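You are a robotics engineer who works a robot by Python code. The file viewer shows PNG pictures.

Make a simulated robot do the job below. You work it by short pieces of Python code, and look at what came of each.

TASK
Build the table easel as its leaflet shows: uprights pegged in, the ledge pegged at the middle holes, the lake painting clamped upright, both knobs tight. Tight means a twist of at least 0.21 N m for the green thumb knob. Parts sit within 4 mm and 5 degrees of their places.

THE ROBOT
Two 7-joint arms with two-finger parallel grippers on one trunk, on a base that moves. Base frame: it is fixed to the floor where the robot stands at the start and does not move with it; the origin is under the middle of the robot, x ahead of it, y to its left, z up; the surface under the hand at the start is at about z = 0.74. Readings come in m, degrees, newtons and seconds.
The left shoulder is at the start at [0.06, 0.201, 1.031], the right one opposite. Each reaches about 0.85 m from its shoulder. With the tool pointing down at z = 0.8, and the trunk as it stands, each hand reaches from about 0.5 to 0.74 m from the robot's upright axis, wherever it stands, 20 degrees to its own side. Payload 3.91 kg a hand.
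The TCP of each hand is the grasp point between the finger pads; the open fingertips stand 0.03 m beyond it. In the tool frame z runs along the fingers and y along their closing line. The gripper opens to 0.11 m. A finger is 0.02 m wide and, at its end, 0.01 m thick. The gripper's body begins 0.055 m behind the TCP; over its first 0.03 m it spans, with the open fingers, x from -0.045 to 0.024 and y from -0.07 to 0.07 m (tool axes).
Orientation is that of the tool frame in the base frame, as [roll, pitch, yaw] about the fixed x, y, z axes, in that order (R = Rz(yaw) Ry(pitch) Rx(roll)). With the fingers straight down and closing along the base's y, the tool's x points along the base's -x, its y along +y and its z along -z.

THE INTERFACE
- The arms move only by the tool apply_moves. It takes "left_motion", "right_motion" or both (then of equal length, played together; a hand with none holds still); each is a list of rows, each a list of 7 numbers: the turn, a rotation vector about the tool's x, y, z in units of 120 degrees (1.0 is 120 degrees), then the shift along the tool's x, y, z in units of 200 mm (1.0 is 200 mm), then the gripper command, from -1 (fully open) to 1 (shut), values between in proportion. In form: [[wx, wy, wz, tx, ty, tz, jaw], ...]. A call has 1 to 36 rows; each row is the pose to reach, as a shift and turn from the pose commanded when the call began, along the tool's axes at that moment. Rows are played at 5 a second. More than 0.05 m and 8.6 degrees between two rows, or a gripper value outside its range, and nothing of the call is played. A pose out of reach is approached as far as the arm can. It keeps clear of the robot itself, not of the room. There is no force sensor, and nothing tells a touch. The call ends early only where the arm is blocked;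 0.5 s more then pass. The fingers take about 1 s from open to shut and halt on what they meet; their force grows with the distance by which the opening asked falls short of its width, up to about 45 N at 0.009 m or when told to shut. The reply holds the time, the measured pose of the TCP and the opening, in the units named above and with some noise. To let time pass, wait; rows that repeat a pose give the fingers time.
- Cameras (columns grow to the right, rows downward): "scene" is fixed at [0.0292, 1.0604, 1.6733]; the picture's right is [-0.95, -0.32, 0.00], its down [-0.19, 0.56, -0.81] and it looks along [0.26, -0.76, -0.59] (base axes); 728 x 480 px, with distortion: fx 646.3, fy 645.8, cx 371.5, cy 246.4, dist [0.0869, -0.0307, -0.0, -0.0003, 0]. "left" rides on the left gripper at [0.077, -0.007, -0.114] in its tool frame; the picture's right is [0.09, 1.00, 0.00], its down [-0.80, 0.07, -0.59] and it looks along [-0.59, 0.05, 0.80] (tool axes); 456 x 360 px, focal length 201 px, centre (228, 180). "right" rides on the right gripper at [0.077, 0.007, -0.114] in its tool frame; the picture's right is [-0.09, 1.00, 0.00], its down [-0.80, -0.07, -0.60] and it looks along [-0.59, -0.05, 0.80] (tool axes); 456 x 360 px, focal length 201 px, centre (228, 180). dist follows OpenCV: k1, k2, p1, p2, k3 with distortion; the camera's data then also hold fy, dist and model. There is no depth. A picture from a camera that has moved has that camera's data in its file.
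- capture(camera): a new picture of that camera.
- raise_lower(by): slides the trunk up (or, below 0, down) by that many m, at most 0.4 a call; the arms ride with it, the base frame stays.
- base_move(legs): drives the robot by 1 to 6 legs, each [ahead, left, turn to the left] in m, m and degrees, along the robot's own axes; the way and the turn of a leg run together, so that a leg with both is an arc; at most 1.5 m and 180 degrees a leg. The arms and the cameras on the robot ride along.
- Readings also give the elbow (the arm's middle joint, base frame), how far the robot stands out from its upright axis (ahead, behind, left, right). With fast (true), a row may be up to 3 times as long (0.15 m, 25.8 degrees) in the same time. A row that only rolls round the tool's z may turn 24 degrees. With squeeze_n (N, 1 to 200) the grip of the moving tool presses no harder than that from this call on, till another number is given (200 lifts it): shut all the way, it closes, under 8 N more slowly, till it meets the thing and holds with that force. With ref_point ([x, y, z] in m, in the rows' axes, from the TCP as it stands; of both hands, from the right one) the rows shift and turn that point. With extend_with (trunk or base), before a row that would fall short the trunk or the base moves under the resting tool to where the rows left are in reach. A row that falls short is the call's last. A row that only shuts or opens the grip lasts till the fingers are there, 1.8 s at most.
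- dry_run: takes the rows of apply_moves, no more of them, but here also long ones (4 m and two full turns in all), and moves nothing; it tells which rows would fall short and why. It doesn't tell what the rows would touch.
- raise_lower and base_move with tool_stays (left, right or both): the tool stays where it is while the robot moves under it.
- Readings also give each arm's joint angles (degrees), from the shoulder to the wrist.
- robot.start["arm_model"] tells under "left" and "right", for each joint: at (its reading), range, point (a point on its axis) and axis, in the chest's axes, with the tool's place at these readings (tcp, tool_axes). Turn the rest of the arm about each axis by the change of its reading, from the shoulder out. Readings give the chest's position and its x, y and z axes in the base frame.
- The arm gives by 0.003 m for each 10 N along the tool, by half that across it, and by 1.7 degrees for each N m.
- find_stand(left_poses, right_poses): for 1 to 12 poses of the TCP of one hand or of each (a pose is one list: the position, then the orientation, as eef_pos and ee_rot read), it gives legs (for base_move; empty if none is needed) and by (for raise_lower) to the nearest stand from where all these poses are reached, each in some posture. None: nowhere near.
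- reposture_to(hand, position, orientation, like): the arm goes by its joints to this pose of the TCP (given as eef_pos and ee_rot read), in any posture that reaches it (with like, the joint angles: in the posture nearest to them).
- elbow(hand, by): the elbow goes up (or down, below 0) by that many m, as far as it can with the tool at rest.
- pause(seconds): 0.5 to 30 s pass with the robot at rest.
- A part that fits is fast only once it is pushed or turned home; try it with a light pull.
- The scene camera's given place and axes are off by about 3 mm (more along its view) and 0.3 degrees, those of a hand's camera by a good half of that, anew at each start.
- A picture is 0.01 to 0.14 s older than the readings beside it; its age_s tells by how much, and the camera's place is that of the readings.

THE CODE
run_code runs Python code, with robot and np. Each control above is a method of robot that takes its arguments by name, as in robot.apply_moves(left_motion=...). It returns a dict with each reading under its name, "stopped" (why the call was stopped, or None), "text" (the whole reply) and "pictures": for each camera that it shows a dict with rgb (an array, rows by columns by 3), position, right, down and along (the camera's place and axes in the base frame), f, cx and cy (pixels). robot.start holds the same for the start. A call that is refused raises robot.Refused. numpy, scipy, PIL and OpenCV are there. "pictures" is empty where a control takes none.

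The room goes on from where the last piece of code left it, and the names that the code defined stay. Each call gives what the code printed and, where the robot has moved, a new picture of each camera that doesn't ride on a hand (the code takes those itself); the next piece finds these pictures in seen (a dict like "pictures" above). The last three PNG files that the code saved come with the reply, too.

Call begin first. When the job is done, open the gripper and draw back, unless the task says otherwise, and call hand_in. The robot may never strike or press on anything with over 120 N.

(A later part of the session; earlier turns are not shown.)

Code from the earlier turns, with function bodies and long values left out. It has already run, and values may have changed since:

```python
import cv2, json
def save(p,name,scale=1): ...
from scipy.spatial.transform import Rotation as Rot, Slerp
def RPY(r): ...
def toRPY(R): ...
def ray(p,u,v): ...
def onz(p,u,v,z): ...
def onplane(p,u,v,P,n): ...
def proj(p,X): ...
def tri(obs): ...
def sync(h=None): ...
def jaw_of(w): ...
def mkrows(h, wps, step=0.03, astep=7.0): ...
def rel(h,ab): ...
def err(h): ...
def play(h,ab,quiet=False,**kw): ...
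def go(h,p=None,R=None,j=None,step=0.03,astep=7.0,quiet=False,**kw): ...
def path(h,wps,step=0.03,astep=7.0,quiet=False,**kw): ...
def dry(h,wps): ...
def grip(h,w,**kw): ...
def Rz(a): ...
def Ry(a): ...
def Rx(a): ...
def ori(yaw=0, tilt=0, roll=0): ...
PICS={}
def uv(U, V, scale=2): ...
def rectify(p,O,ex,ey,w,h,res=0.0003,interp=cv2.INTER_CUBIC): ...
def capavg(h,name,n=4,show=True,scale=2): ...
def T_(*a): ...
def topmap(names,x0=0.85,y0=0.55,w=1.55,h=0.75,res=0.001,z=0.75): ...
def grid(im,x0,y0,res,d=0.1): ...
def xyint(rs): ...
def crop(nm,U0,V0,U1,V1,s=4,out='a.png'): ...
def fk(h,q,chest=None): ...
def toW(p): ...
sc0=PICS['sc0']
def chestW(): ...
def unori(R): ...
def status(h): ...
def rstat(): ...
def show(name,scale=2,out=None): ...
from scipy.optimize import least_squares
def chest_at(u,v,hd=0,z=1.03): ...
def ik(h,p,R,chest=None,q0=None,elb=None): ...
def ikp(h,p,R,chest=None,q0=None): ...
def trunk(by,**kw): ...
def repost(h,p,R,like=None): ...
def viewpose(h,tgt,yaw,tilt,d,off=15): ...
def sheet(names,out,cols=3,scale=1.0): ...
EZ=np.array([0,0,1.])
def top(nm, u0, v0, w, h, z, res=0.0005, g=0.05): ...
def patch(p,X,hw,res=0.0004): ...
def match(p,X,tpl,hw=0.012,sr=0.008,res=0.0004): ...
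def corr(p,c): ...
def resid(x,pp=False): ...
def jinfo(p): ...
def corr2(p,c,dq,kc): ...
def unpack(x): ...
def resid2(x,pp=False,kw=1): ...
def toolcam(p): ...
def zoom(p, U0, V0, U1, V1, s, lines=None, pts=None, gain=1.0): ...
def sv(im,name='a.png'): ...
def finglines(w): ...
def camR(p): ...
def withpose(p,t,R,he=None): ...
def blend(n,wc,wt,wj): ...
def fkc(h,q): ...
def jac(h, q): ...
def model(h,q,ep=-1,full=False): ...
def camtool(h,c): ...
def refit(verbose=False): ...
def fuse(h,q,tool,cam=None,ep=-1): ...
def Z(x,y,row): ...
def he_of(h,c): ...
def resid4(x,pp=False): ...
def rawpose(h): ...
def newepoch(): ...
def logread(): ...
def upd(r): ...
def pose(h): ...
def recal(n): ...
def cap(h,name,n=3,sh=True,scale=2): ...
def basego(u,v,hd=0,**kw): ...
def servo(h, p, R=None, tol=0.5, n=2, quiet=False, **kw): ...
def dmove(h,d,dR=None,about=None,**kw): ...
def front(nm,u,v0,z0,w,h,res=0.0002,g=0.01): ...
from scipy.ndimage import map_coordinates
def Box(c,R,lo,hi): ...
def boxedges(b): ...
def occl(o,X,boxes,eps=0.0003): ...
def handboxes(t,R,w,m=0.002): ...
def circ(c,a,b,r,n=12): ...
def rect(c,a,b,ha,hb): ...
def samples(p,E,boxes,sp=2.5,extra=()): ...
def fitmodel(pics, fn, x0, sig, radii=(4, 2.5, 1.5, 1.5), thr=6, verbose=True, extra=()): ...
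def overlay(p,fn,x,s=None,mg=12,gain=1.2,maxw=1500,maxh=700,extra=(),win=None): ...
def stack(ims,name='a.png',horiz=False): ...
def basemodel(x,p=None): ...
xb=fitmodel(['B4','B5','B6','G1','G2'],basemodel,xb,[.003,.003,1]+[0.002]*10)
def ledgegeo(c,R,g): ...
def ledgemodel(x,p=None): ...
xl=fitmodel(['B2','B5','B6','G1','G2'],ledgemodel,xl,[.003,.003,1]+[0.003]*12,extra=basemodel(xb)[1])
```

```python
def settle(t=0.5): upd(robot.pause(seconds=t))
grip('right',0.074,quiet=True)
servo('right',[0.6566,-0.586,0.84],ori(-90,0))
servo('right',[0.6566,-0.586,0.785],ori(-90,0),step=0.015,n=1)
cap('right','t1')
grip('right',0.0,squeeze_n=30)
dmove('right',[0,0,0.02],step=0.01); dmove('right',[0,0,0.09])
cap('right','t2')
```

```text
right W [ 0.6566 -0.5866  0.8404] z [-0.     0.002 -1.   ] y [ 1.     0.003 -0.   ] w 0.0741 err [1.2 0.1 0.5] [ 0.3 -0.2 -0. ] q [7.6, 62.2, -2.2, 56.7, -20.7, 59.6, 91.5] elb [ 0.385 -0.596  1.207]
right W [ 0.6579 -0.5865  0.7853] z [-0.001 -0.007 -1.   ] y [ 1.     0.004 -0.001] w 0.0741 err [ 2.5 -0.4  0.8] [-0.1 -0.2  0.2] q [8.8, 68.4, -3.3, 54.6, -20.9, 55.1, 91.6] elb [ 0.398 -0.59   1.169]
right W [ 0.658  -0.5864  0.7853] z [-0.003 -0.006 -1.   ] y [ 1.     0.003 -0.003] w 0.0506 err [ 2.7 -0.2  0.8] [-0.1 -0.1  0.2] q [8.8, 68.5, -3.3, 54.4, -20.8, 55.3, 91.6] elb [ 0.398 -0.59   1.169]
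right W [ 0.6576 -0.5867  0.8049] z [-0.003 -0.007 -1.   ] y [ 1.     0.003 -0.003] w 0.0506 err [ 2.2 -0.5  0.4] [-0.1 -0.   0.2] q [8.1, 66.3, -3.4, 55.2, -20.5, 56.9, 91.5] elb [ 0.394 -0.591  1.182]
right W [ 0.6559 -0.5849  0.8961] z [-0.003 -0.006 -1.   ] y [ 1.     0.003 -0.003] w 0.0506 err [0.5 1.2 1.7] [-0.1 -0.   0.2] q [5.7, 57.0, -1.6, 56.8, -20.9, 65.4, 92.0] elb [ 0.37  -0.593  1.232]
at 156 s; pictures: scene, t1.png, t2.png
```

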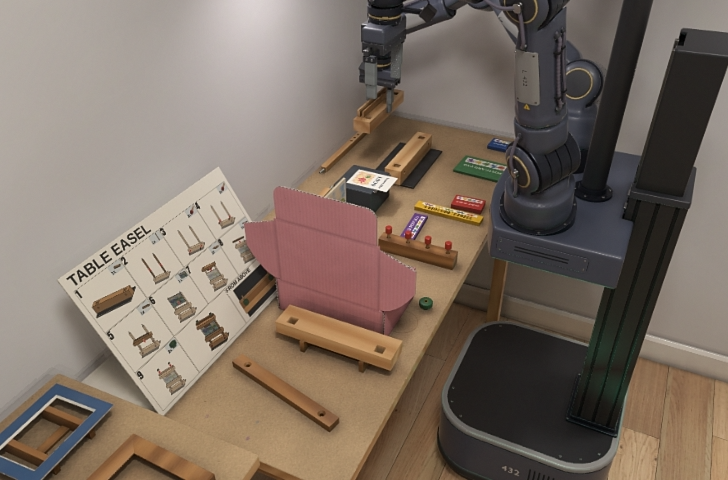

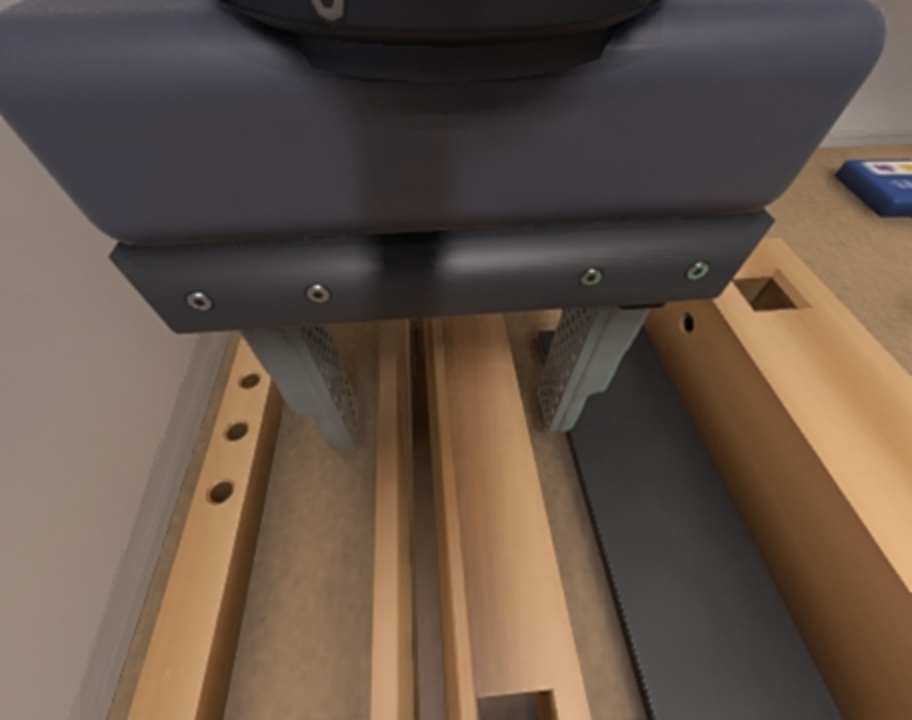

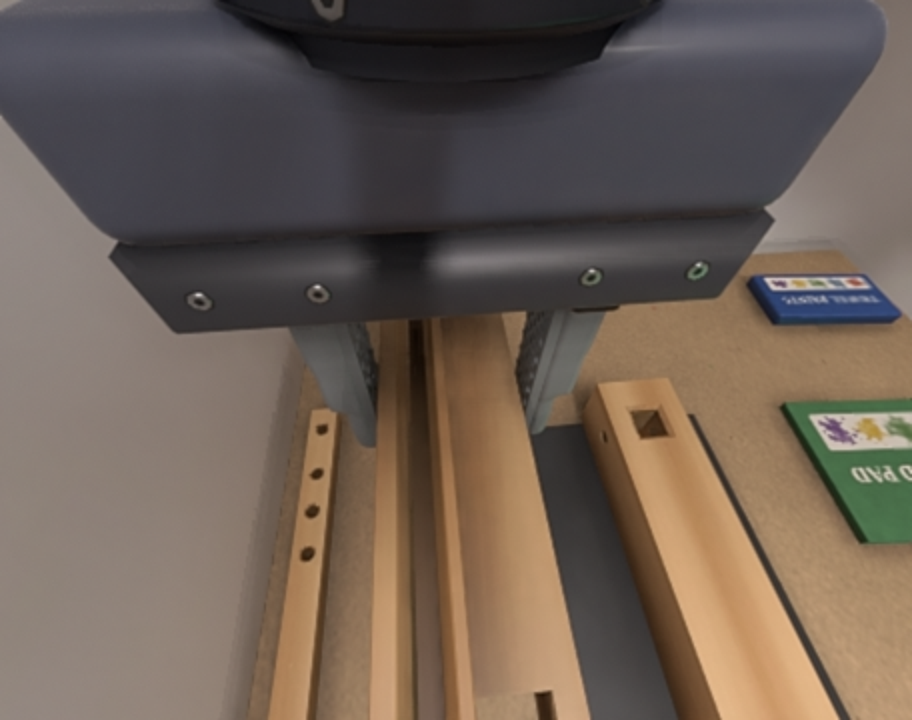

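```python
print(onz(PICS['t2'],*uv(774,323),0.75),onz(PICS['t2'],*uv(749,277),0.755))
go('right',[0.56,-0.62,0.895],ori(-90,0))
go('right',[0.56,-0.62,0.895],ori(0,0))
go('right',[0.56,-0.73,0.895],ori(0,0)); rstat()
servo('right',[0.56,-0.73,0.80],ori(0,0)); rstat()
cap('right','t1')
```

```text
[ 0.3606 -0.7191  0.75  ] [ 0.3572 -0.7732  0.755 ]
right W [ 0.5627 -0.6201  0.8952] z [-0.001 -0.007 -1.   ] y [ 1.     0.004 -0.001] w 0.0506 err [ 2.7 -0.1  0.2] [-0.4  0.1  0.2] q [9.0, 42.4, -4.0, 83.0, -22.0, 52.4, 91.1] elb [ 0.313 -0.623  1.292]
right W [ 0.5606 -0.619   0.8953] z [-0.001  0.002 -1.   ] y [0.003 1.    0.002] w 0.0506 err [0.6 1.  0.3] [ 0.1  0.  -0.2] q [21.5, 42.9, 15.3, 83.5, -36.7, 56.6, 10.9] elb [ 0.303 -0.668  1.275]
right W [ 0.5621 -0.7285  0.8956] z [ 0.001 -0.002 -1.   ] y [ 0.003  1.    -0.002] w 0.0506 err [2.1 1.5 0.6] [-0.1 -0.1 -0.2] q [32.5, 44.3, 16.7, 73.1, -35.3, 60.8, -4.2] elb [ 0.288 -0.706  1.252]
robot W [ 0.0293 -0.3011] 0.1 chest z 1.0698 [-0.514, 0.076] [0.578, 0.287, 0.356, 0.482]
right W [ 0.559  -0.7299  0.8004] z [ 0.005  0.003 -1.   ] y [0.004 1.    0.003] w 0.0506 err [ 1.   1.  -0.7] [-0.1 -0.3 -0.2] q [34.0, 53.9, 13.1, 73.0, -37.6, 50.3, -3.2] elb [ 0.315 -0.715  1.208]
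robot W [ 0.0293 -0.3011] 0.1 chest z 1.0698 [-0.514, 0.076] [0.575, 0.287, 0.356, 0.484]
at 162 s; pictures: scene, t1.png
```

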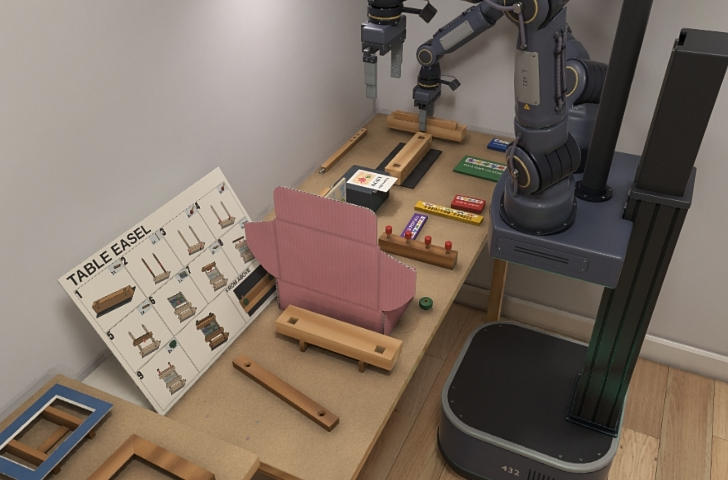

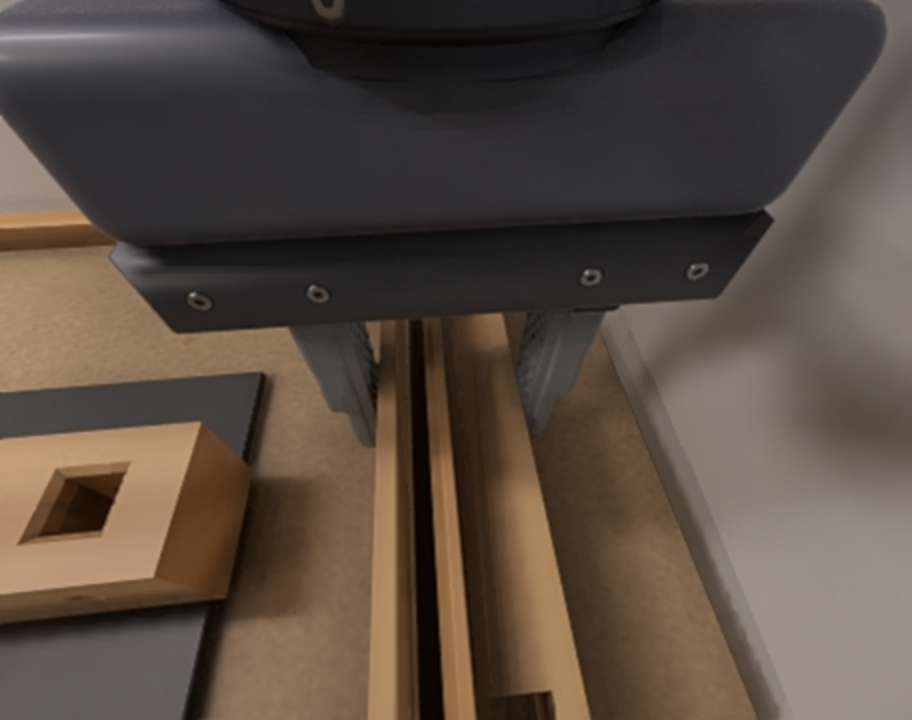

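```python
dmove('right',[0,0,-0.0155],step=0.005)
grip('right',0.074)
dmove('right',[0,0,0.13])
cap('right','G3')
go('right',[0.66,-0.51,0.88],ori(0,20)); cap('right','A1')
def upgeo(c,R,g):
    # origin at the foot's centre, z along the upright, x along the holes
    L,hx,hy,h1,h2,h3,h4,rh,sl,sr=g; a,b,z=R.T
    B=[Box(c,R,[-hx,-hy,0],[hx,hy,L])]; E=boxedges(B[0])
    for hh in(h1,h2,h3,h4):
        for s in(1,-1): E+=circ(c+z*hh+a*s*hx,b,z,rh,8)
    return E,B
def lyingR(yaw): return Rz(yaw)@np.array([[0,0,1.],[0,-1,0],[1,0,0]]).T.T
def upA(x,p=None):
    R=Rz(x[2])@np.array([[0,0,1.],[0,-1,0],[1,0,0]]); return upgeo(np.array([x[0],x[1],x[3]+x[5]]),R,x[4:])
xa=[0.743,-0.659,90,0.74,0.282,0.008,0.009,0.017,0.050,0.074,0.098,0.0036,0.02,0.0035]
xa=fitmodel(['B2','G1','G2','t2','A1'],upA,xa,[.003,.003,1,0.002]+[0.003]*8+[0,0]); print(xa)
stack([overlay(n,upA,xa,maxh=400) for n in('B2','A1')])
```

```text
right W [ 0.559  -0.7313  0.7856] z [ 0.006  0.    -1.   ] y [0.004 1.    0.001] w 0.0506 err [ 1.  -0.4  0.1] [-0.2 -0.4 -0.2] q [34.2, 55.6, 12.5, 72.3, -38.0, 49.0, -3.2] elb [ 0.321 -0.717  1.196]
right W [ 0.5597 -0.7308  0.7857] z [ 0.005  0.001 -1.   ] y [0.003 1.    0.001] w 0.0736 err [1.8 0.1 0.1] [-0.2 -0.3 -0.2] q [34.1, 55.7, 12.5, 72.1, -37.9, 49.1, -3.3] elb [ 0.321 -0.717  1.196]
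right W [ 0.5586 -0.7307  0.9171] z [ 0.004  0.001 -1.   ] y [0.003 1.    0.001] w 0.0736 err [0.6 0.2 1.5] [-0.2 -0.3 -0.1] q [32.4, 41.8, 16.8, 73.2, -33.8, 62.8, -5.4] elb [ 0.279 -0.704  1.266]
right W [ 0.6601 -0.5108  0.8814] z [ 0.341 -0.004 -0.94 ] y [ 0.003  1.    -0.003] w 0.0736 err [ 0.1 -0.8  1.4] [-0.2  0.1 -0.2] q [6.2, 51.6, 9.4, 79.5, -46.8, 36.5, 30.3] elb [ 0.353 -0.602  1.257]
fit n/med [(121, 0.33), (93, 0.12), (93, 0.56), (99, 0.24), (158, 0.21)]
[ 0.7424 -0.6612 90.1589  0.7391  0.2792  0.0086  0.0092  0.0172  0.0497  0.074   0.0981  0.0041  0.02    0.0035]
at 168 s; pictures: scene, G3.png, A1.png, a.png
```

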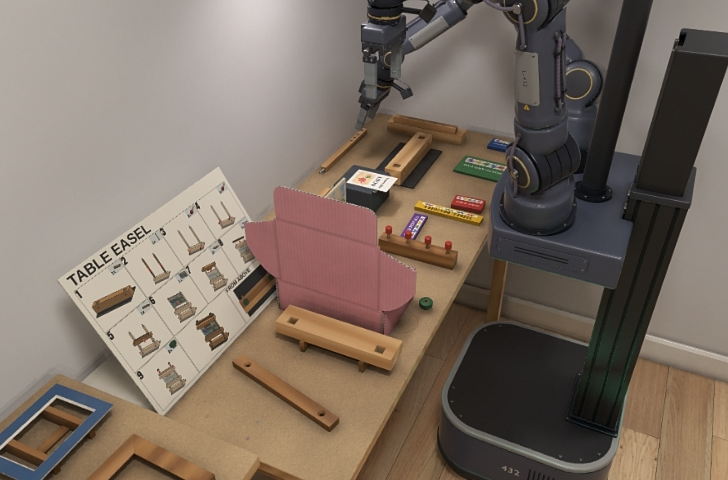

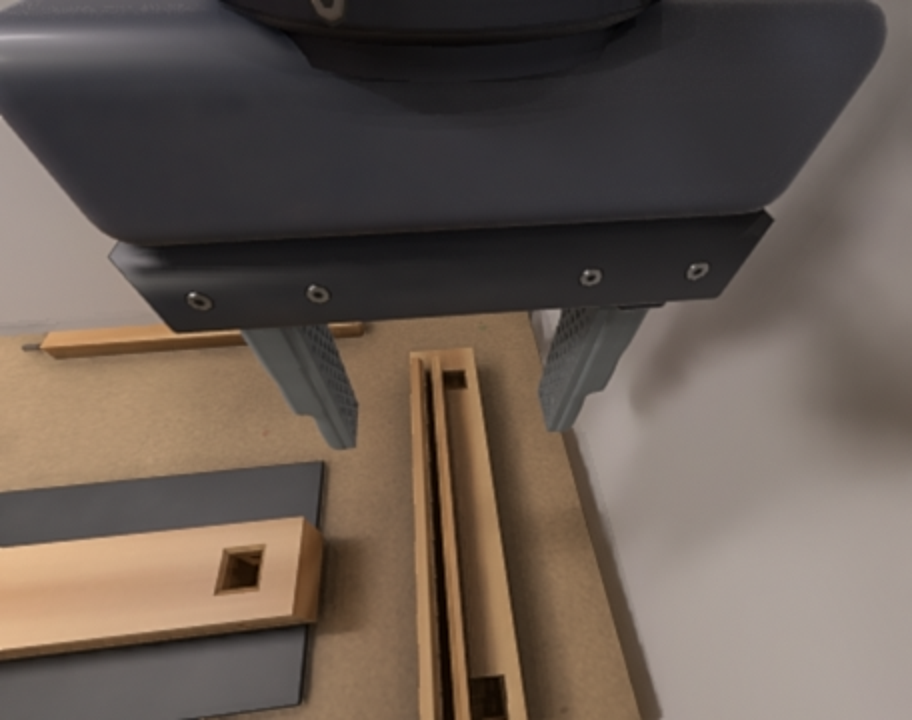

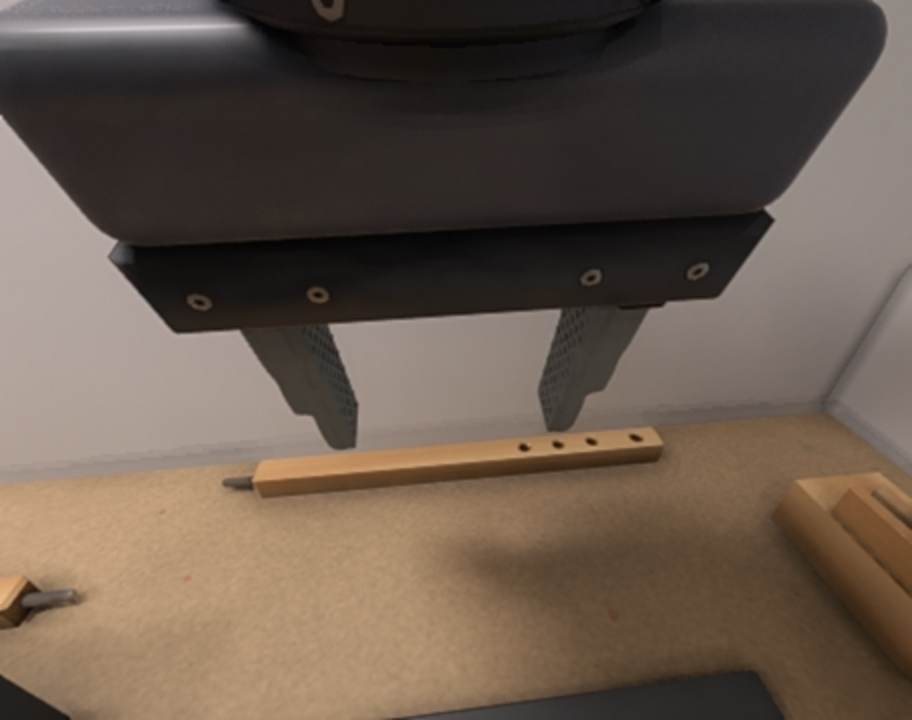

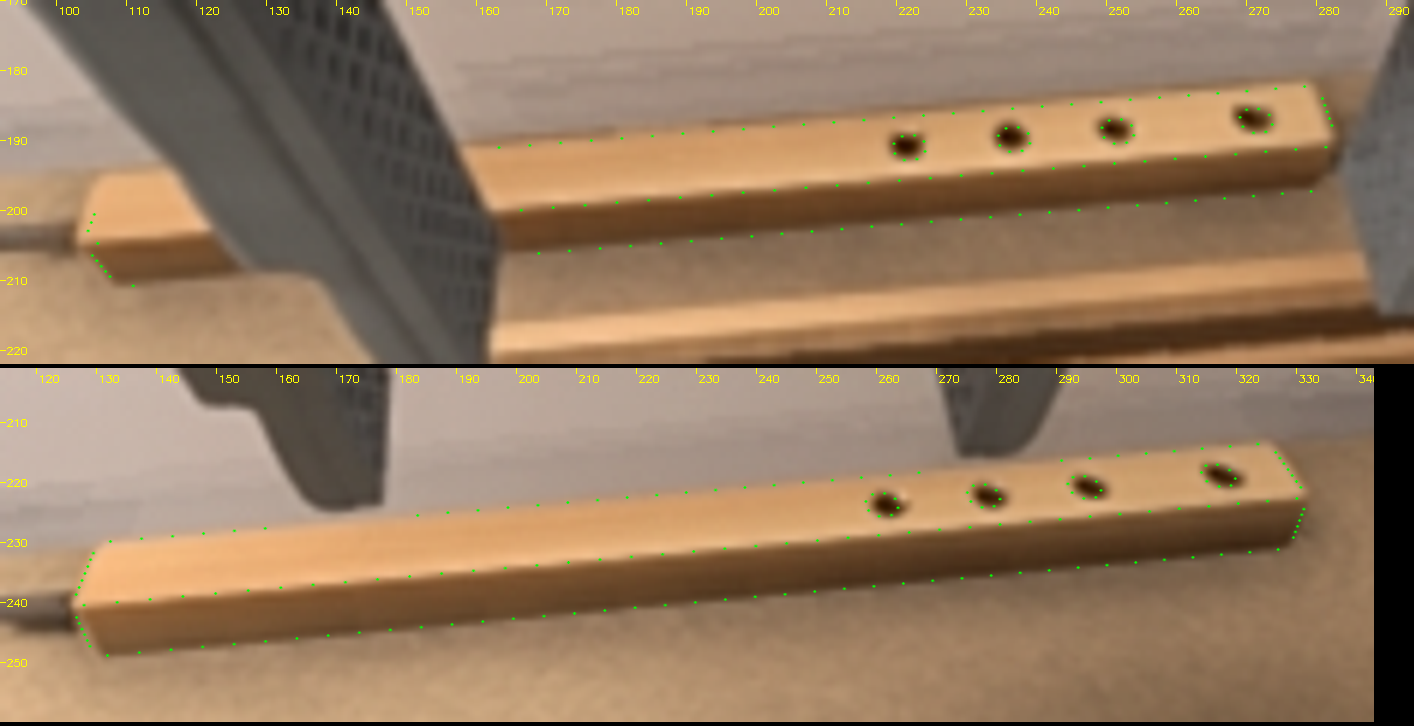

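```python
print(xyint([ray(PICS['A1'],*uv(868,338)),ray(PICS['B2'],*uv(815,222)),ray(sc0,752/2,20/2)]))
def wl(u,v): return [np.array([[u,v,z] for z in np.linspace(0.74,1.0,8)])]
stack([zoom('A1',390,110,456,230,5,wl(0.787,-0.837),gain=1.4),zoom('B2',340,30,456,190,4,wl(0.787,-0.837),gain=1.4),zoom('B6',340,100,456,190,5,wl(0.787,-0.837),gain=1.4)],'a.png',True)
for n,U,V in[('A1',100,477),('A1',750,418),('t1',0,0),('G1',203,720),('G1',277,430),('G2',205,720),('G2',267,420)]: print(onz(PICS[n],*uv(U,V),0.74))
```

```text
[ 0.7918 -0.8477]
[ 0.7632 -0.2605  0.74  ]
[ 0.7684 -0.7561  0.74  ]
[ 1.4292 -0.0505  0.74  ]
[ 0.7653 -0.3925  0.74  ]
[ 0.7796 -0.5912  0.74  ]
[ 0.7663 -0.5262  0.74  ]
[ 0.7677 -0.7     0.74  ]
at 168 s; pictures: a.png
```

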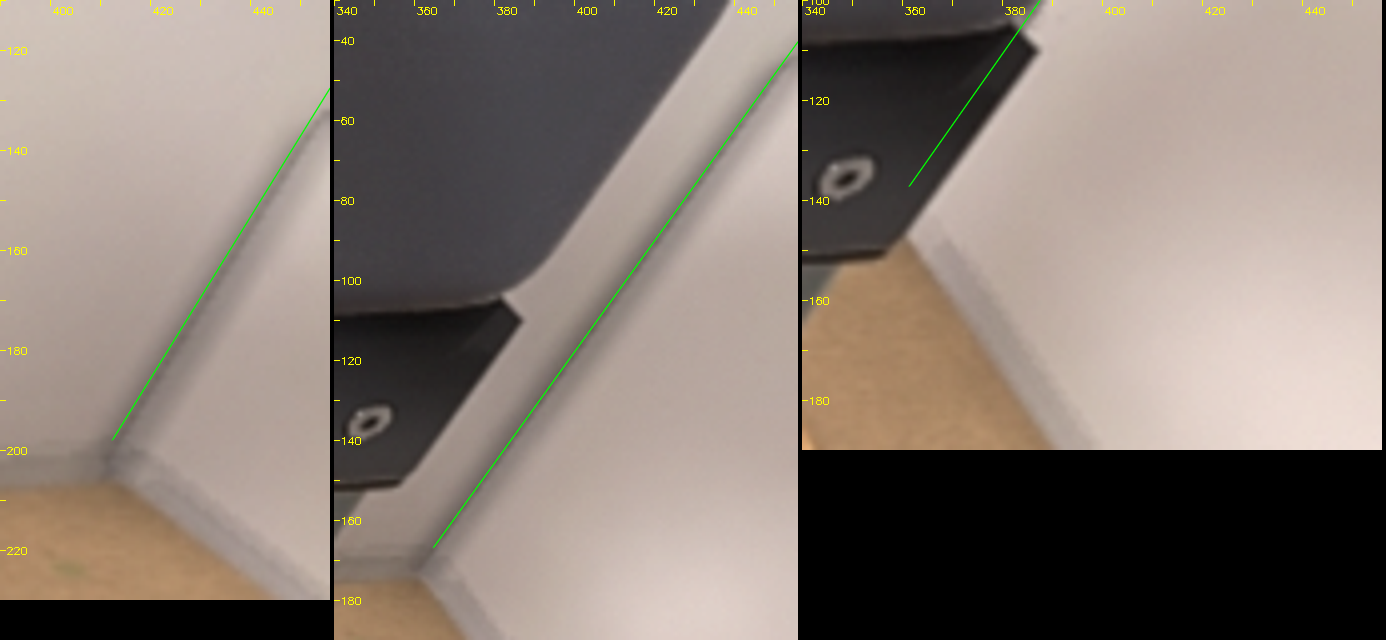

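```python
grip('right',0.09,quiet=True)
R=ori(0,27); tp=np.array([0.7595,-0.522,0.7455])-R@[0.01,0,0.03]; print(tp)
servo('right',tp-R[:,2]*0.035,R)
cap('right','t1')
servo('right',tp,R,step=0.007,n=1)
cap('right','t2'); rstat()
```

```text
[ 0.7548 -0.522   0.7768]
right W [ 0.7399 -0.5215  0.8084] z [ 0.454  0.003 -0.891] y [-0.007  1.     0.   ] w 0.0895 err [1.7 0.7 2.1] [-0.   0.2  0.1] q [9.3, 68.2, 10.0, 60.5, -50.9, 30.0, 27.0] elb [ 0.396 -0.594  1.168]
right W [ 0.755  -0.5217  0.7755] z [ 0.459  0.004 -0.888] y [0.001 1.    0.005] w 0.0895 err [1.6 1.  0.8] [ 0.2 -0.1 -0. ] q [10.0, 74.4, 10.3, 53.4, -50.3, 29.7, 25.0] elb [ 0.411 -0.585  1.136]
robot W [ 0.0293 -0.3011] 0.1 chest z 1.0689 [-0.514, 0.076] [0.749, 0.287, 0.358, 0.357]
at 172 s; pictures: scene, t1.png, t2.png
```

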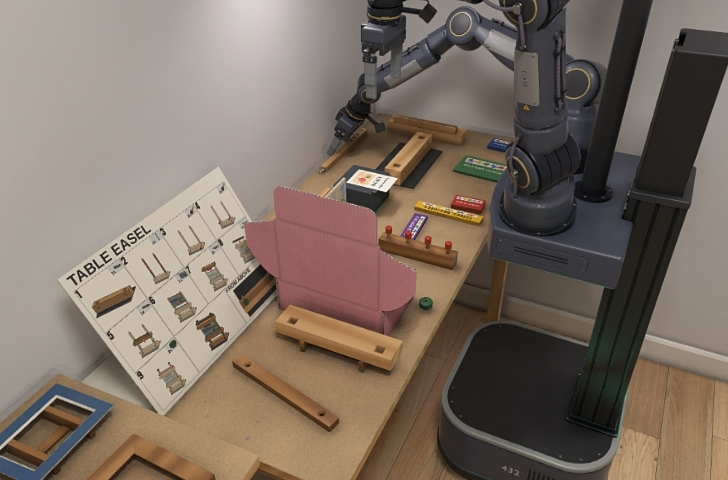

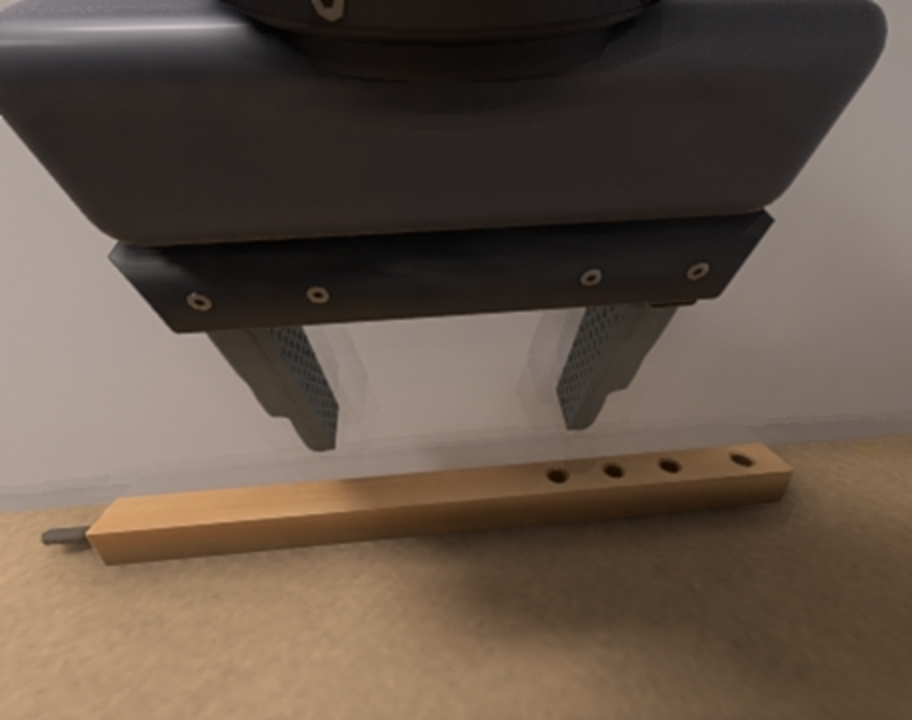

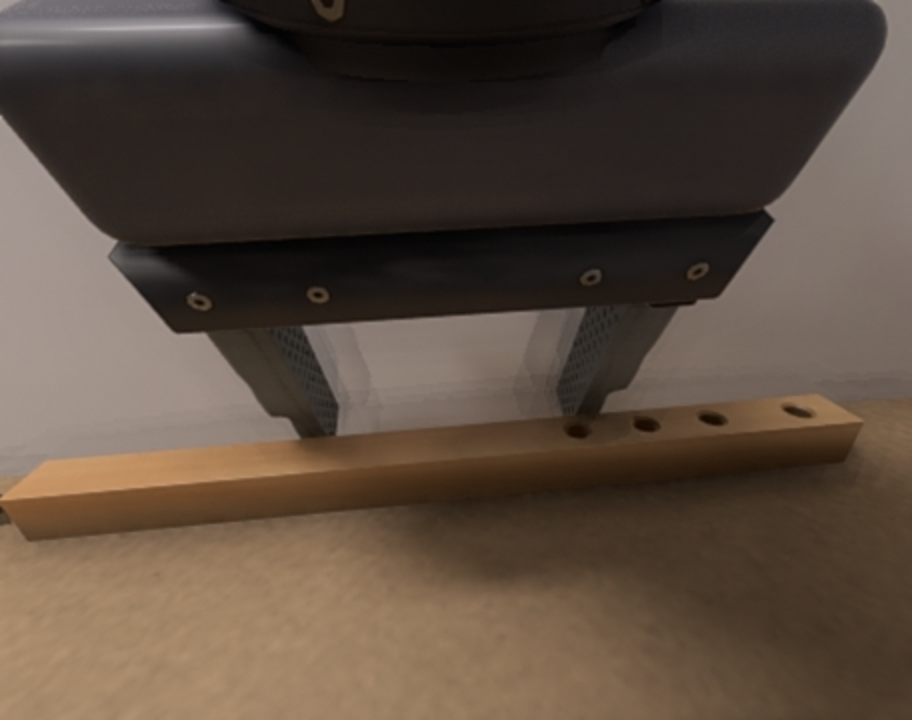

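```python
dmove('right',[-0.022,0,0.0],step=0.003)
cap('right','t1')
dmove('right',[-0.025,0,0.0],step=0.003)
dmove('right',[0.006,0,0.0],step=0.003,quiet=True)
dmove('right',-R[:,2]*0.04,quiet=True)
go('right',[0.66,-0.51,0.88],ori(0,10)); cap('right','A2')
```

```text
right W [ 0.7329 -0.5236  0.7757] z [ 0.461  0.002 -0.888] y [0.    1.    0.003] w 0.0895 err [ 1.5 -1.   0.9] [ 0.1 -0.2  0. ] q [9.2, 70.8, 6.7, 61.3, -51.7, 25.2, 29.7] elb [ 0.403 -0.59   1.158]
right W [ 0.7065 -0.522   0.7755] z [ 0.46   0.003 -0.888] y [0.001 1.    0.004] w 0.0895 err [0.1 0.7 0.7] [ 0.2 -0.1  0. ] q [7.1, 67.2, 1.9, 69.7, -53.3, 20.0, 35.5] elb [ 0.399 -0.586  1.179]
right W [ 0.6586 -0.5118  0.8791] z [ 0.177 -0.002 -0.984] y [ 0.003  1.    -0.001] w 0.0895 err [-1.4 -1.8 -0.9] [-0.1 -0.2 -0.2] q [8.5, 55.8, 14.9, 70.2, -42.4, 51.4, 23.4] elb [ 0.364 -0.607  1.233]
at 180 s; pictures: scene, t1.png, A2.png
```

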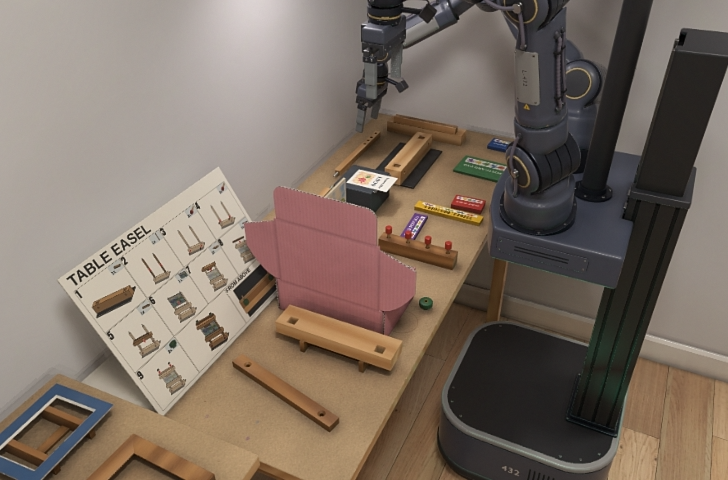

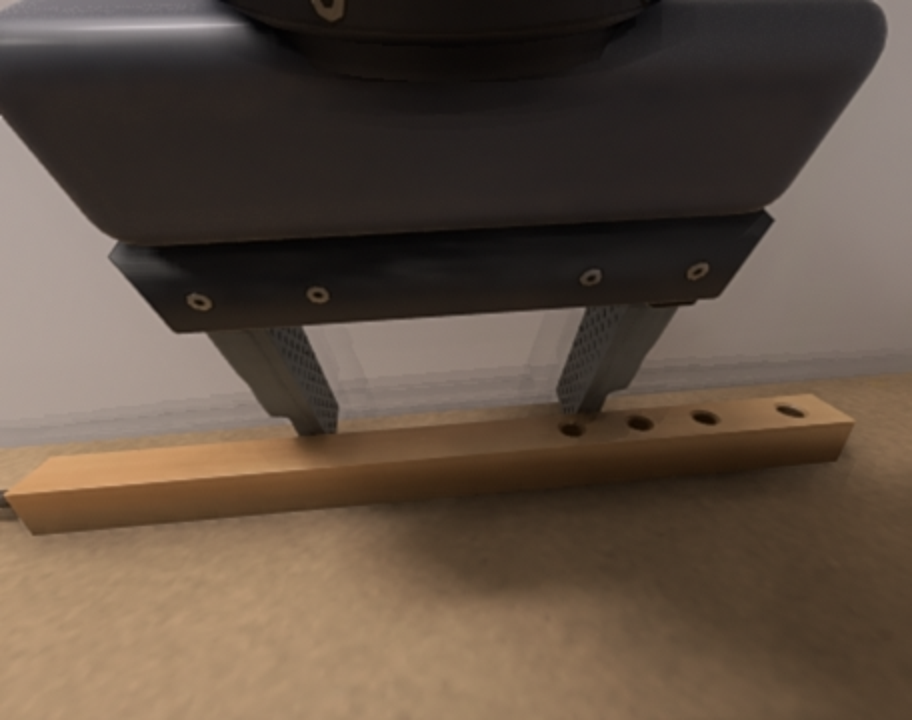

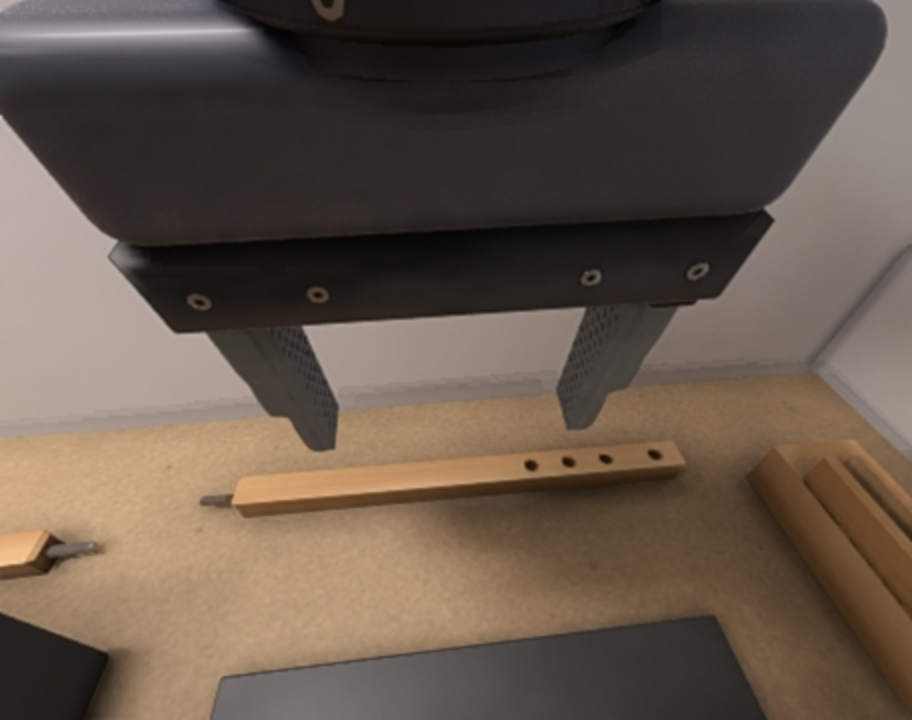

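```python
UG=np.array([0.28,0.009,0.009,0.0172,0.0497,0.074,0.098,0.004,0.02,0.0035])
xa=np.concatenate([[0.698,-0.661,90,0.739],UG]); xa=fitmodel(['A2'],upA,xa,[.005,.005,2,0]+[0]*10,radii=(6,4,2.5,1.5)); print(xa)
stack([overlay('A2',upA,xa,maxh=300)])
def upgrasp(foot,axis,s,t,ztip=0.7425):
    # tool pose for gripping a lying upright at s from its foot; axis = unit vector foot->stud
    yaw=np.degrees(np.arctan2(axis[1],axis[0])); R=ori(yaw,-t)
    G=np.array([foot[0],foot[1],0])+axis*s+EZ*ztip
    return G-R@[-0.01,0,0.03],R
ax=Rz(xa[2])[:,0]; tp,R=upgrasp(xa[:2],ax,0.125,33); print(tp)
ikp('right',tp,R); ikp('right',tp+[0,0,0.08],R)
grip('right',0.04,quiet=True)
dry('right',[([0.66,-0.50,0.90],ori(90,0)),(tp+[0,0,0.08],R),(tp,R)])
```

```text
fit n/med [(166, 0.19)]
[ 0.6946 -0.6613 89.813   0.739   0.28    0.009   0.009   0.0172  0.0497  0.074   0.098   0.004   0.02    0.0035]
[ 0.6951 -0.5284  0.7731]
right err 0.0 q [ -2.  88.   5.  32. -61.  76. -62.] elbow [ 0.427 -0.494  1.084] wrist [ 0.695 -0.417  0.945]
right err 0.0 q [ -4.  79.   7.  38. -60.  81. -63.] elbow [ 0.42  -0.504  1.142] wrist [ 0.695 -0.417  1.025]
every row is in reach
at 184 s; pictures: scene, a.png
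```

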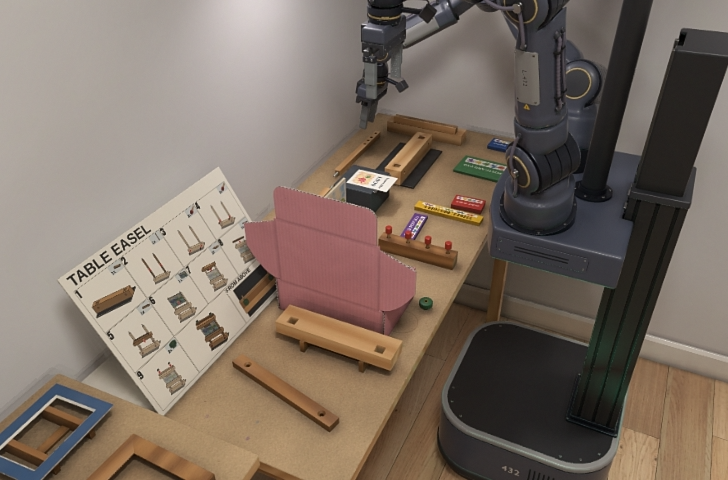

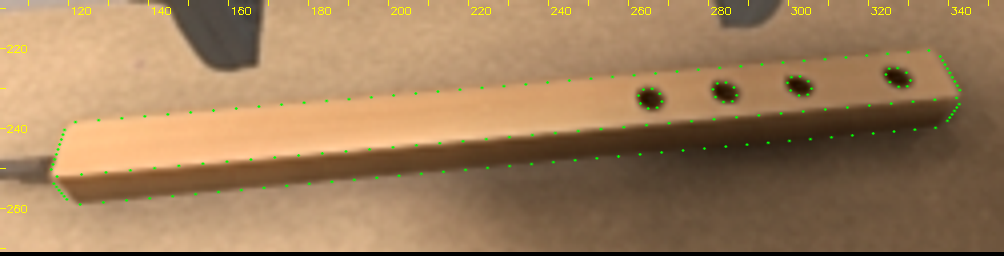

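```python
path('right',[([0.66,-0.50,0.90],ori(90,0)),(tp+[0,0,0.08],R)])
servo('right',tp+[0,0,0.035],R)
cap('right','A3')
xa=fitmodel(['A2','A3'],upA,xa,[.003,.003,1,0.002]+[0]*10); print(xa[:4])
print(fitmodel(['A3'],upA,xa,[.003,.003,1,0]+[0]*10)[:4])
stack([overlay('A3',upA,xa,maxh=700)])
```

```text
right W [ 0.6947 -0.5286  0.8537] z [-0.003 -0.547 -0.837] y [-1.     0.005 -0.   ] w 0.0396 err [-0.4 -0.2  0.6] [-0.2 -0.  -0.1] q [-2.2, 78.2, 12.9, 39.3, -66.5, 82.8, -61.9] elb [ 0.42  -0.519  1.139]
right W [ 0.6952 -0.5278  0.8088] z [-0.001 -0.546 -0.838] y [-1.     0.005 -0.002] w 0.0396 err [ 1.6 -0.8  1.6] [-0.3 -0.1 -0.3] q [-1.4, 83.3, 11.7, 36.6, -66.7, 79.7, -60.8] elb [ 0.425 -0.511  1.111]
fit n/med [(164, 0.2), (83, 0.2)]
[ 0.6939 -0.6603 89.8275  0.7401]
fit n/med [(86, 0.18)]
[ 0.694  -0.6597 89.9461  0.7401]
at 189 s; pictures: scene, A3.png, a.png
```

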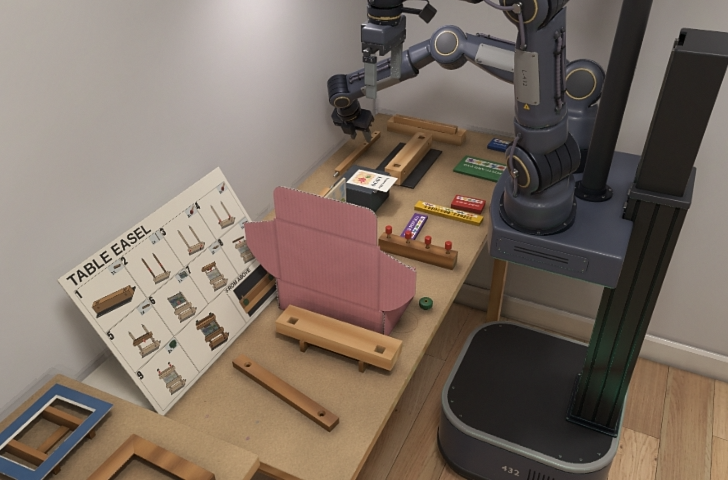

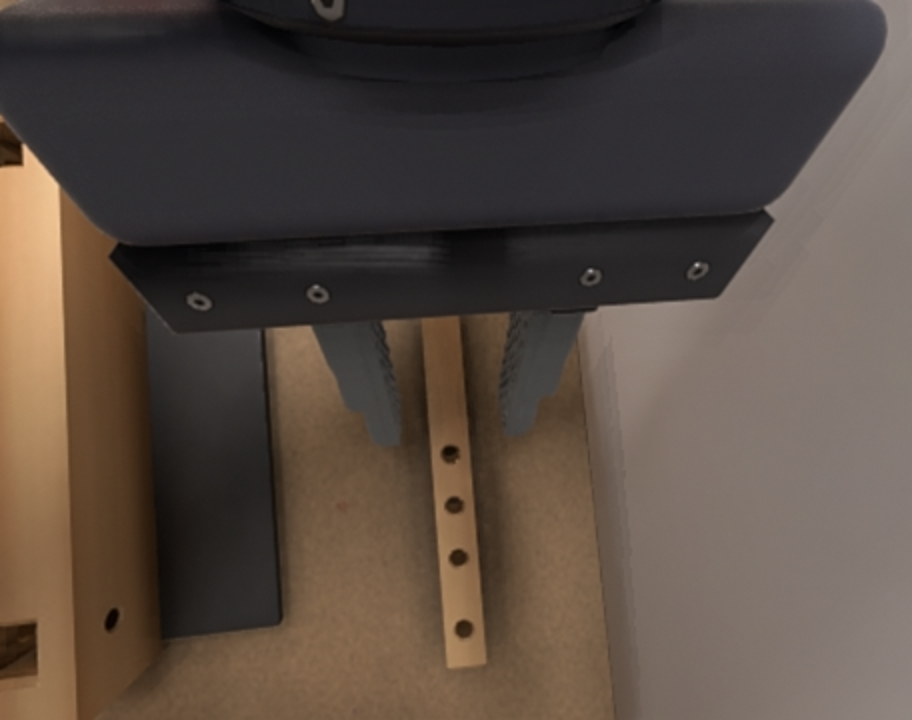

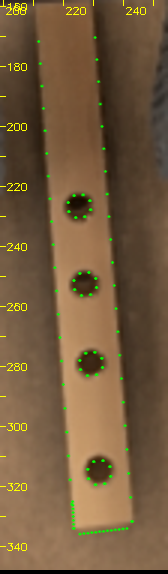

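```python
tp,R=upgrasp(xa[:2],Rz(xa[2])[:,0],0.125,33,0.7425)
servo('right',tp+[0,0,0.01],R,step=0.01,n=1); servo('right',tp,R,step=0.005,n=1)
grip('right',0.0,squeeze_n=200)
p=cap('right','A4',sh=False)
xa4=fitmodel(['A4'],upA,xa,[.003,.003,1,0]+[0]*10); print(xa4[:4])
Rl=Rz(xa4[2])@np.array([[0,0,1.],[0,-1,0],[1,0,0]]); t,Rt=p['tool']
HELD=(Rt.T@(np.array([xa4[0],xa4[1],xa4[3]+0.009])-t),Rt.T@Rl); print(HELD)
dmove('right',[0,0,0.02],step=0.005,quiet=True); dmove('right',[-0.02,0,0.10])
p=cap('right','A5')
def heldfn(geo,g,H0,getpose):
    def fn(x,p):
        t,R=getpose(p); return geo(t+R@(H0[0]+x[:3]),R@Rot.from_rotvec(np.radians(x[3:6])).as_matrix()@H0[1],g)
    return fn
fn=heldfn(upgeo,UG,HELD,lambda p:p['tool'])
x=fitmodel(['A5'],fn,np.zeros(6),[.001,.001,.001,.5,.5,.5]); print(x)
stack([overlay('A5',fn,np.zeros(6),s=5),overlay('A5',fn,x,s=5)],'a.png',True)
```

```text
right W [ 0.6925 -0.5243  0.7806] z [-0.002 -0.538 -0.843] y [-1.    -0.003  0.005] w 0.0396 err [-0.7  2.4 -0.8] [0.1 0.1 0. ] q [-0.9, 86.4, 11.3, 35.1, -66.6, 77.9, -60.6] elb [ 0.424 -0.51   1.096]
right W [ 0.6964 -0.5294  0.7733] z [-0.004 -0.546 -0.838] y [-1.     0.005  0.002] w 0.0396 err [ 1.4  0.5 -0.6] [ 0.1  0.2 -0.1] q [-0.7, 88.4, 10.9, 31.9, -66.7, 78.1, -61.5] elb [ 0.424 -0.503  1.08 ]
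right W [ 0.6966 -0.5293  0.7736] z [ 0.    -0.548 -0.836] y [-1.     0.004 -0.003] w 0.0169 err [ 1.6  0.5 -0.3] [-0.1 -0.  -0. ] q [-0.8, 88.3, 10.7, 32.2, -66.8, 77.9, -61.2] elb [ 0.426 -0.504  1.082]
fit n/med [(62, 0.19)]
[ 0.6968 -0.6599 90.2583  0.7401]
(array([ 0.0954, -0.0009,  0.0923]), array([[ 0.5483, -0.0087, -0.8362],
       [-0.003 , -1.    ,  0.0084],
       [-0.8363, -0.0021, -0.5483]]))
right W [ 0.6745 -0.5312  0.8937] z [-0.001 -0.548 -0.836] y [-1.     0.006 -0.003] w 0.0169 err [-0.5 -1.4 -0.2] [-0.1 -0.  -0.1] q [-1.7, 70.1, 14.9, 49.6, -67.2, 84.0, -58.7] elb [ 0.407 -0.538  1.183]
fit n/med [(62, 0.2)]
[-0.0004  0.0003  0.0001 -0.1267 -0.2642 -0.0554]
at 194 s; pictures: scene, A5.png, a.png
```

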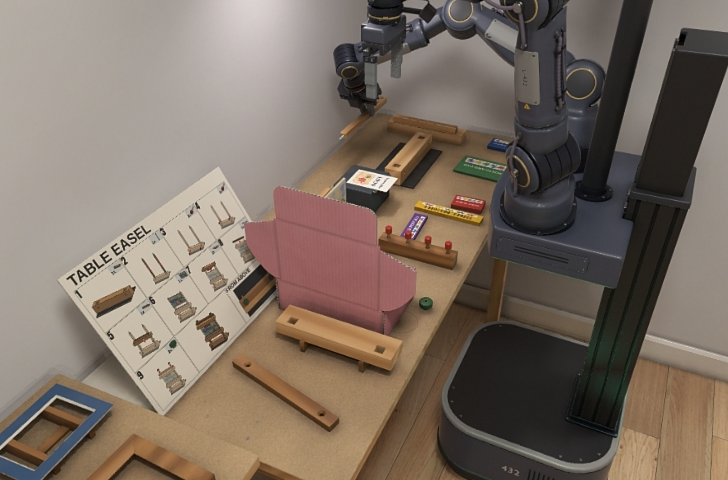

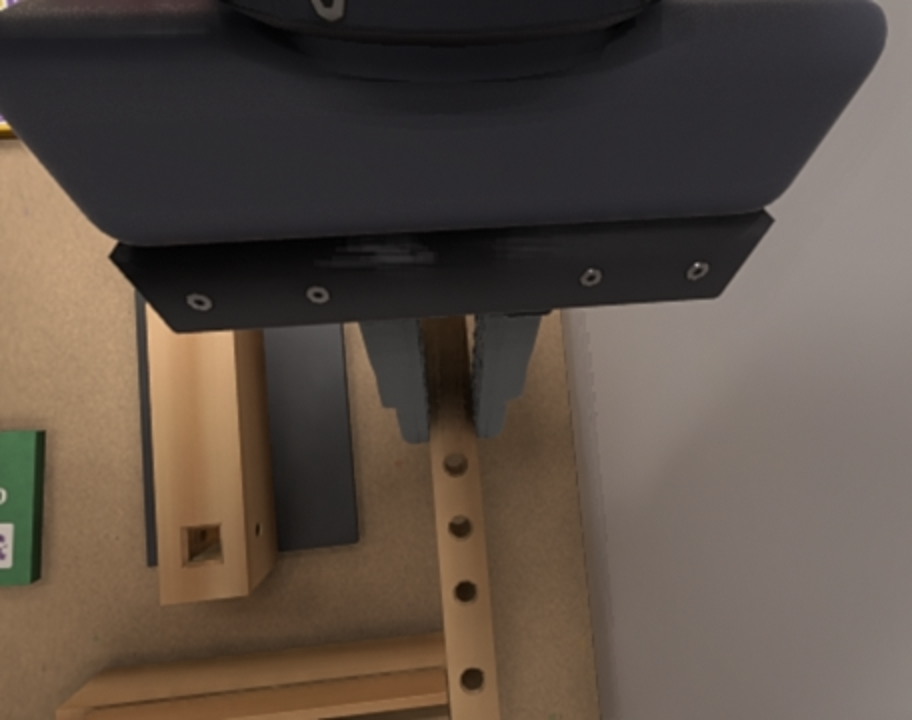

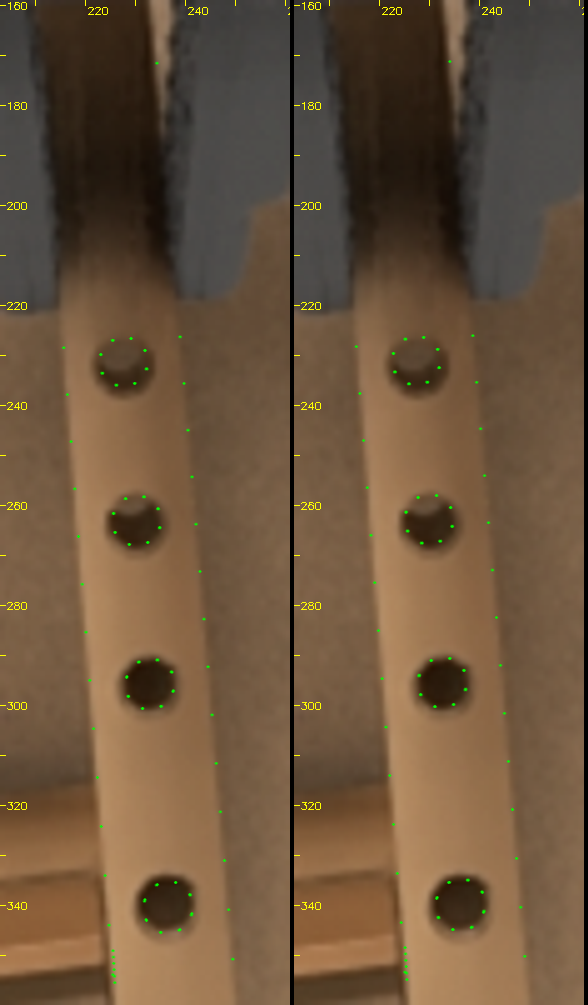

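```python
HELD=(HELD[0]+x[:3]*0.5,HELD[1])
def toolfor(H,c,Ro):
    R=Ro@H[1].T; return np.array(c,float)-R@H[0],R
def sock(xb,s): return np.array([xb[0],xb[1],xb[3]])+Rz(xb[2])[:,1]*s*0.095
tpf,Rf=toolfor(HELD,sock(xb,-1)+[0,0,0.04],Rz(180+xb[2])); print(tpf,unori(Rf))
wps=[([0.58,-0.53,1.0],ori(90,-33)),([0.54,-0.55,1.02],ori(45,5)),([0.52,-0.58,1.02],ori(15,35)),(tpf+[0,0,0.03],Rf)]
q=None
for p,R,j in mkrows('right',wps,0.05,12):
    q,e,pts=ik('right',p,R,q0=q); foot=p+R@HELD[0]; st=foot+R@HELD[1][:,2]*0.305
    print(p.round(2),'foot',foot.round(2),'stud',st.round(2),'q',q.round(0),pts[3].round(2),round(e,1))
dry('right',wps)
```

```text
[ 0.5044 -0.6138  0.9625] [-0.4 56.7  0.9]
[ 0.64 -0.53  0.93] foot [ 0.64 -0.66  0.9 ] stud [ 0.64 -0.36  0.9 ] q [ -2.  62.  16.  61. -66.  84. -55.] [ 0.39 -0.55  1.22] 0.0
[ 0.61 -0.53  0.96] foot [ 0.61 -0.66  0.94] stud [ 0.61 -0.36  0.94] q [ -2.  54.  17.  70. -65.  86. -53.] [ 0.36 -0.56  1.26] 0.0
[ 0.58 -0.53  1.  ] foot [ 0.58 -0.66  0.97] stud [ 0.58 -0.36  0.98] q [ -2.  47.  18.  77. -63.  87. -52.] [ 0.34 -0.57  1.29] 0.0
[ 0.57 -0.53  1.  ] foot [ 0.56 -0.66  0.96] stud [ 0.6  -0.36  1.  ] q [  1.  44.  20.  78. -57.  85. -46.] [ 0.32 -0.59  1.3 ] 0.0
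[ 0.56 -0.54  1.01] foot [ 0.53 -0.65  0.95] stud [ 0.61 -0.37  1.03] q [  5.  41.  21.  79. -51.  81. -41.] [ 0.31 -0.61  1.31] 0.0
[ 0.56 -0.54  1.01] foot [ 0.51 -0.64  0.94] stud [ 0.63 -0.39  1.06] q [  9.  37.  22.  81. -44.  77. -36.] [ 0.29 -0.62  1.31] 0.0
[ 0.55 -0.55  1.02] foot [ 0.49 -0.63  0.93] stud [ 0.64 -0.41  1.08] q [ 13.  33.  24.  84. -38.  72. -32.] [ 0.27 -0.64  1.32] 0.0
[ 0.54 -0.55  1.02] foot [ 0.48 -0.61  0.92] stud [ 0.65 -0.44  1.11] q [ 18.  29.  24.  88. -31.  66. -29.] [ 0.25 -0.65  1.33] 0.0
[ 0.54 -0.56  1.02] foot [ 0.48 -0.6   0.91] stud [ 0.64 -0.47  1.13] q [ 21.  24.  24.  95. -29.  55. -25.] [ 0.22 -0.66  1.34] 0.0
[ 0.53 -0.56  1.02] foot [ 0.48 -0.6   0.9 ] stud [ 0.63 -0.5   1.14] q [ 25.  20.  24. 101. -26.  44. -21.] [ 0.19 -0.66  1.35] 0.0
[ 0.52 -0.57  1.02] foot [ 0.49 -0.59  0.89] stud [ 0.62 -0.53  1.16] q [ 28.  16.  23. 108. -23.  32. -18.] [ 0.17 -0.65  1.36] 0.0
[ 0.52 -0.58  1.02] foot [ 0.5  -0.59  0.89] stud [ 0.6  -0.56  1.17] q [ 30.  13.  22. 114. -20.  20. -14.] [ 0.15 -0.65  1.37] 0.0
[ 0.51 -0.59  1.01] foot [ 0.51 -0.59  0.88] stud [ 0.58 -0.58  1.17] q [ 29.  11.  17. 120. -21.   6. -12.] [ 0.15 -0.65  1.37] 0.0
[ 0.51 -0.6   1.  ] foot [ 0.52 -0.6   0.87] stud [ 0.56 -0.6   1.17] q [ 27.  12.  10. 126. -17.  -9. -15.] [ 0.15 -0.65  1.37] 0.0
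[ 0.5  -0.61  0.99] foot [ 0.53 -0.61  0.86] stud [ 0.53 -0.61  1.17] q [ 29.  14.   9. 131. -15. -24. -15.] [ 0.16 -0.65  1.36] 0.0
every row is in reach
at 194 s; pictures: scene
```

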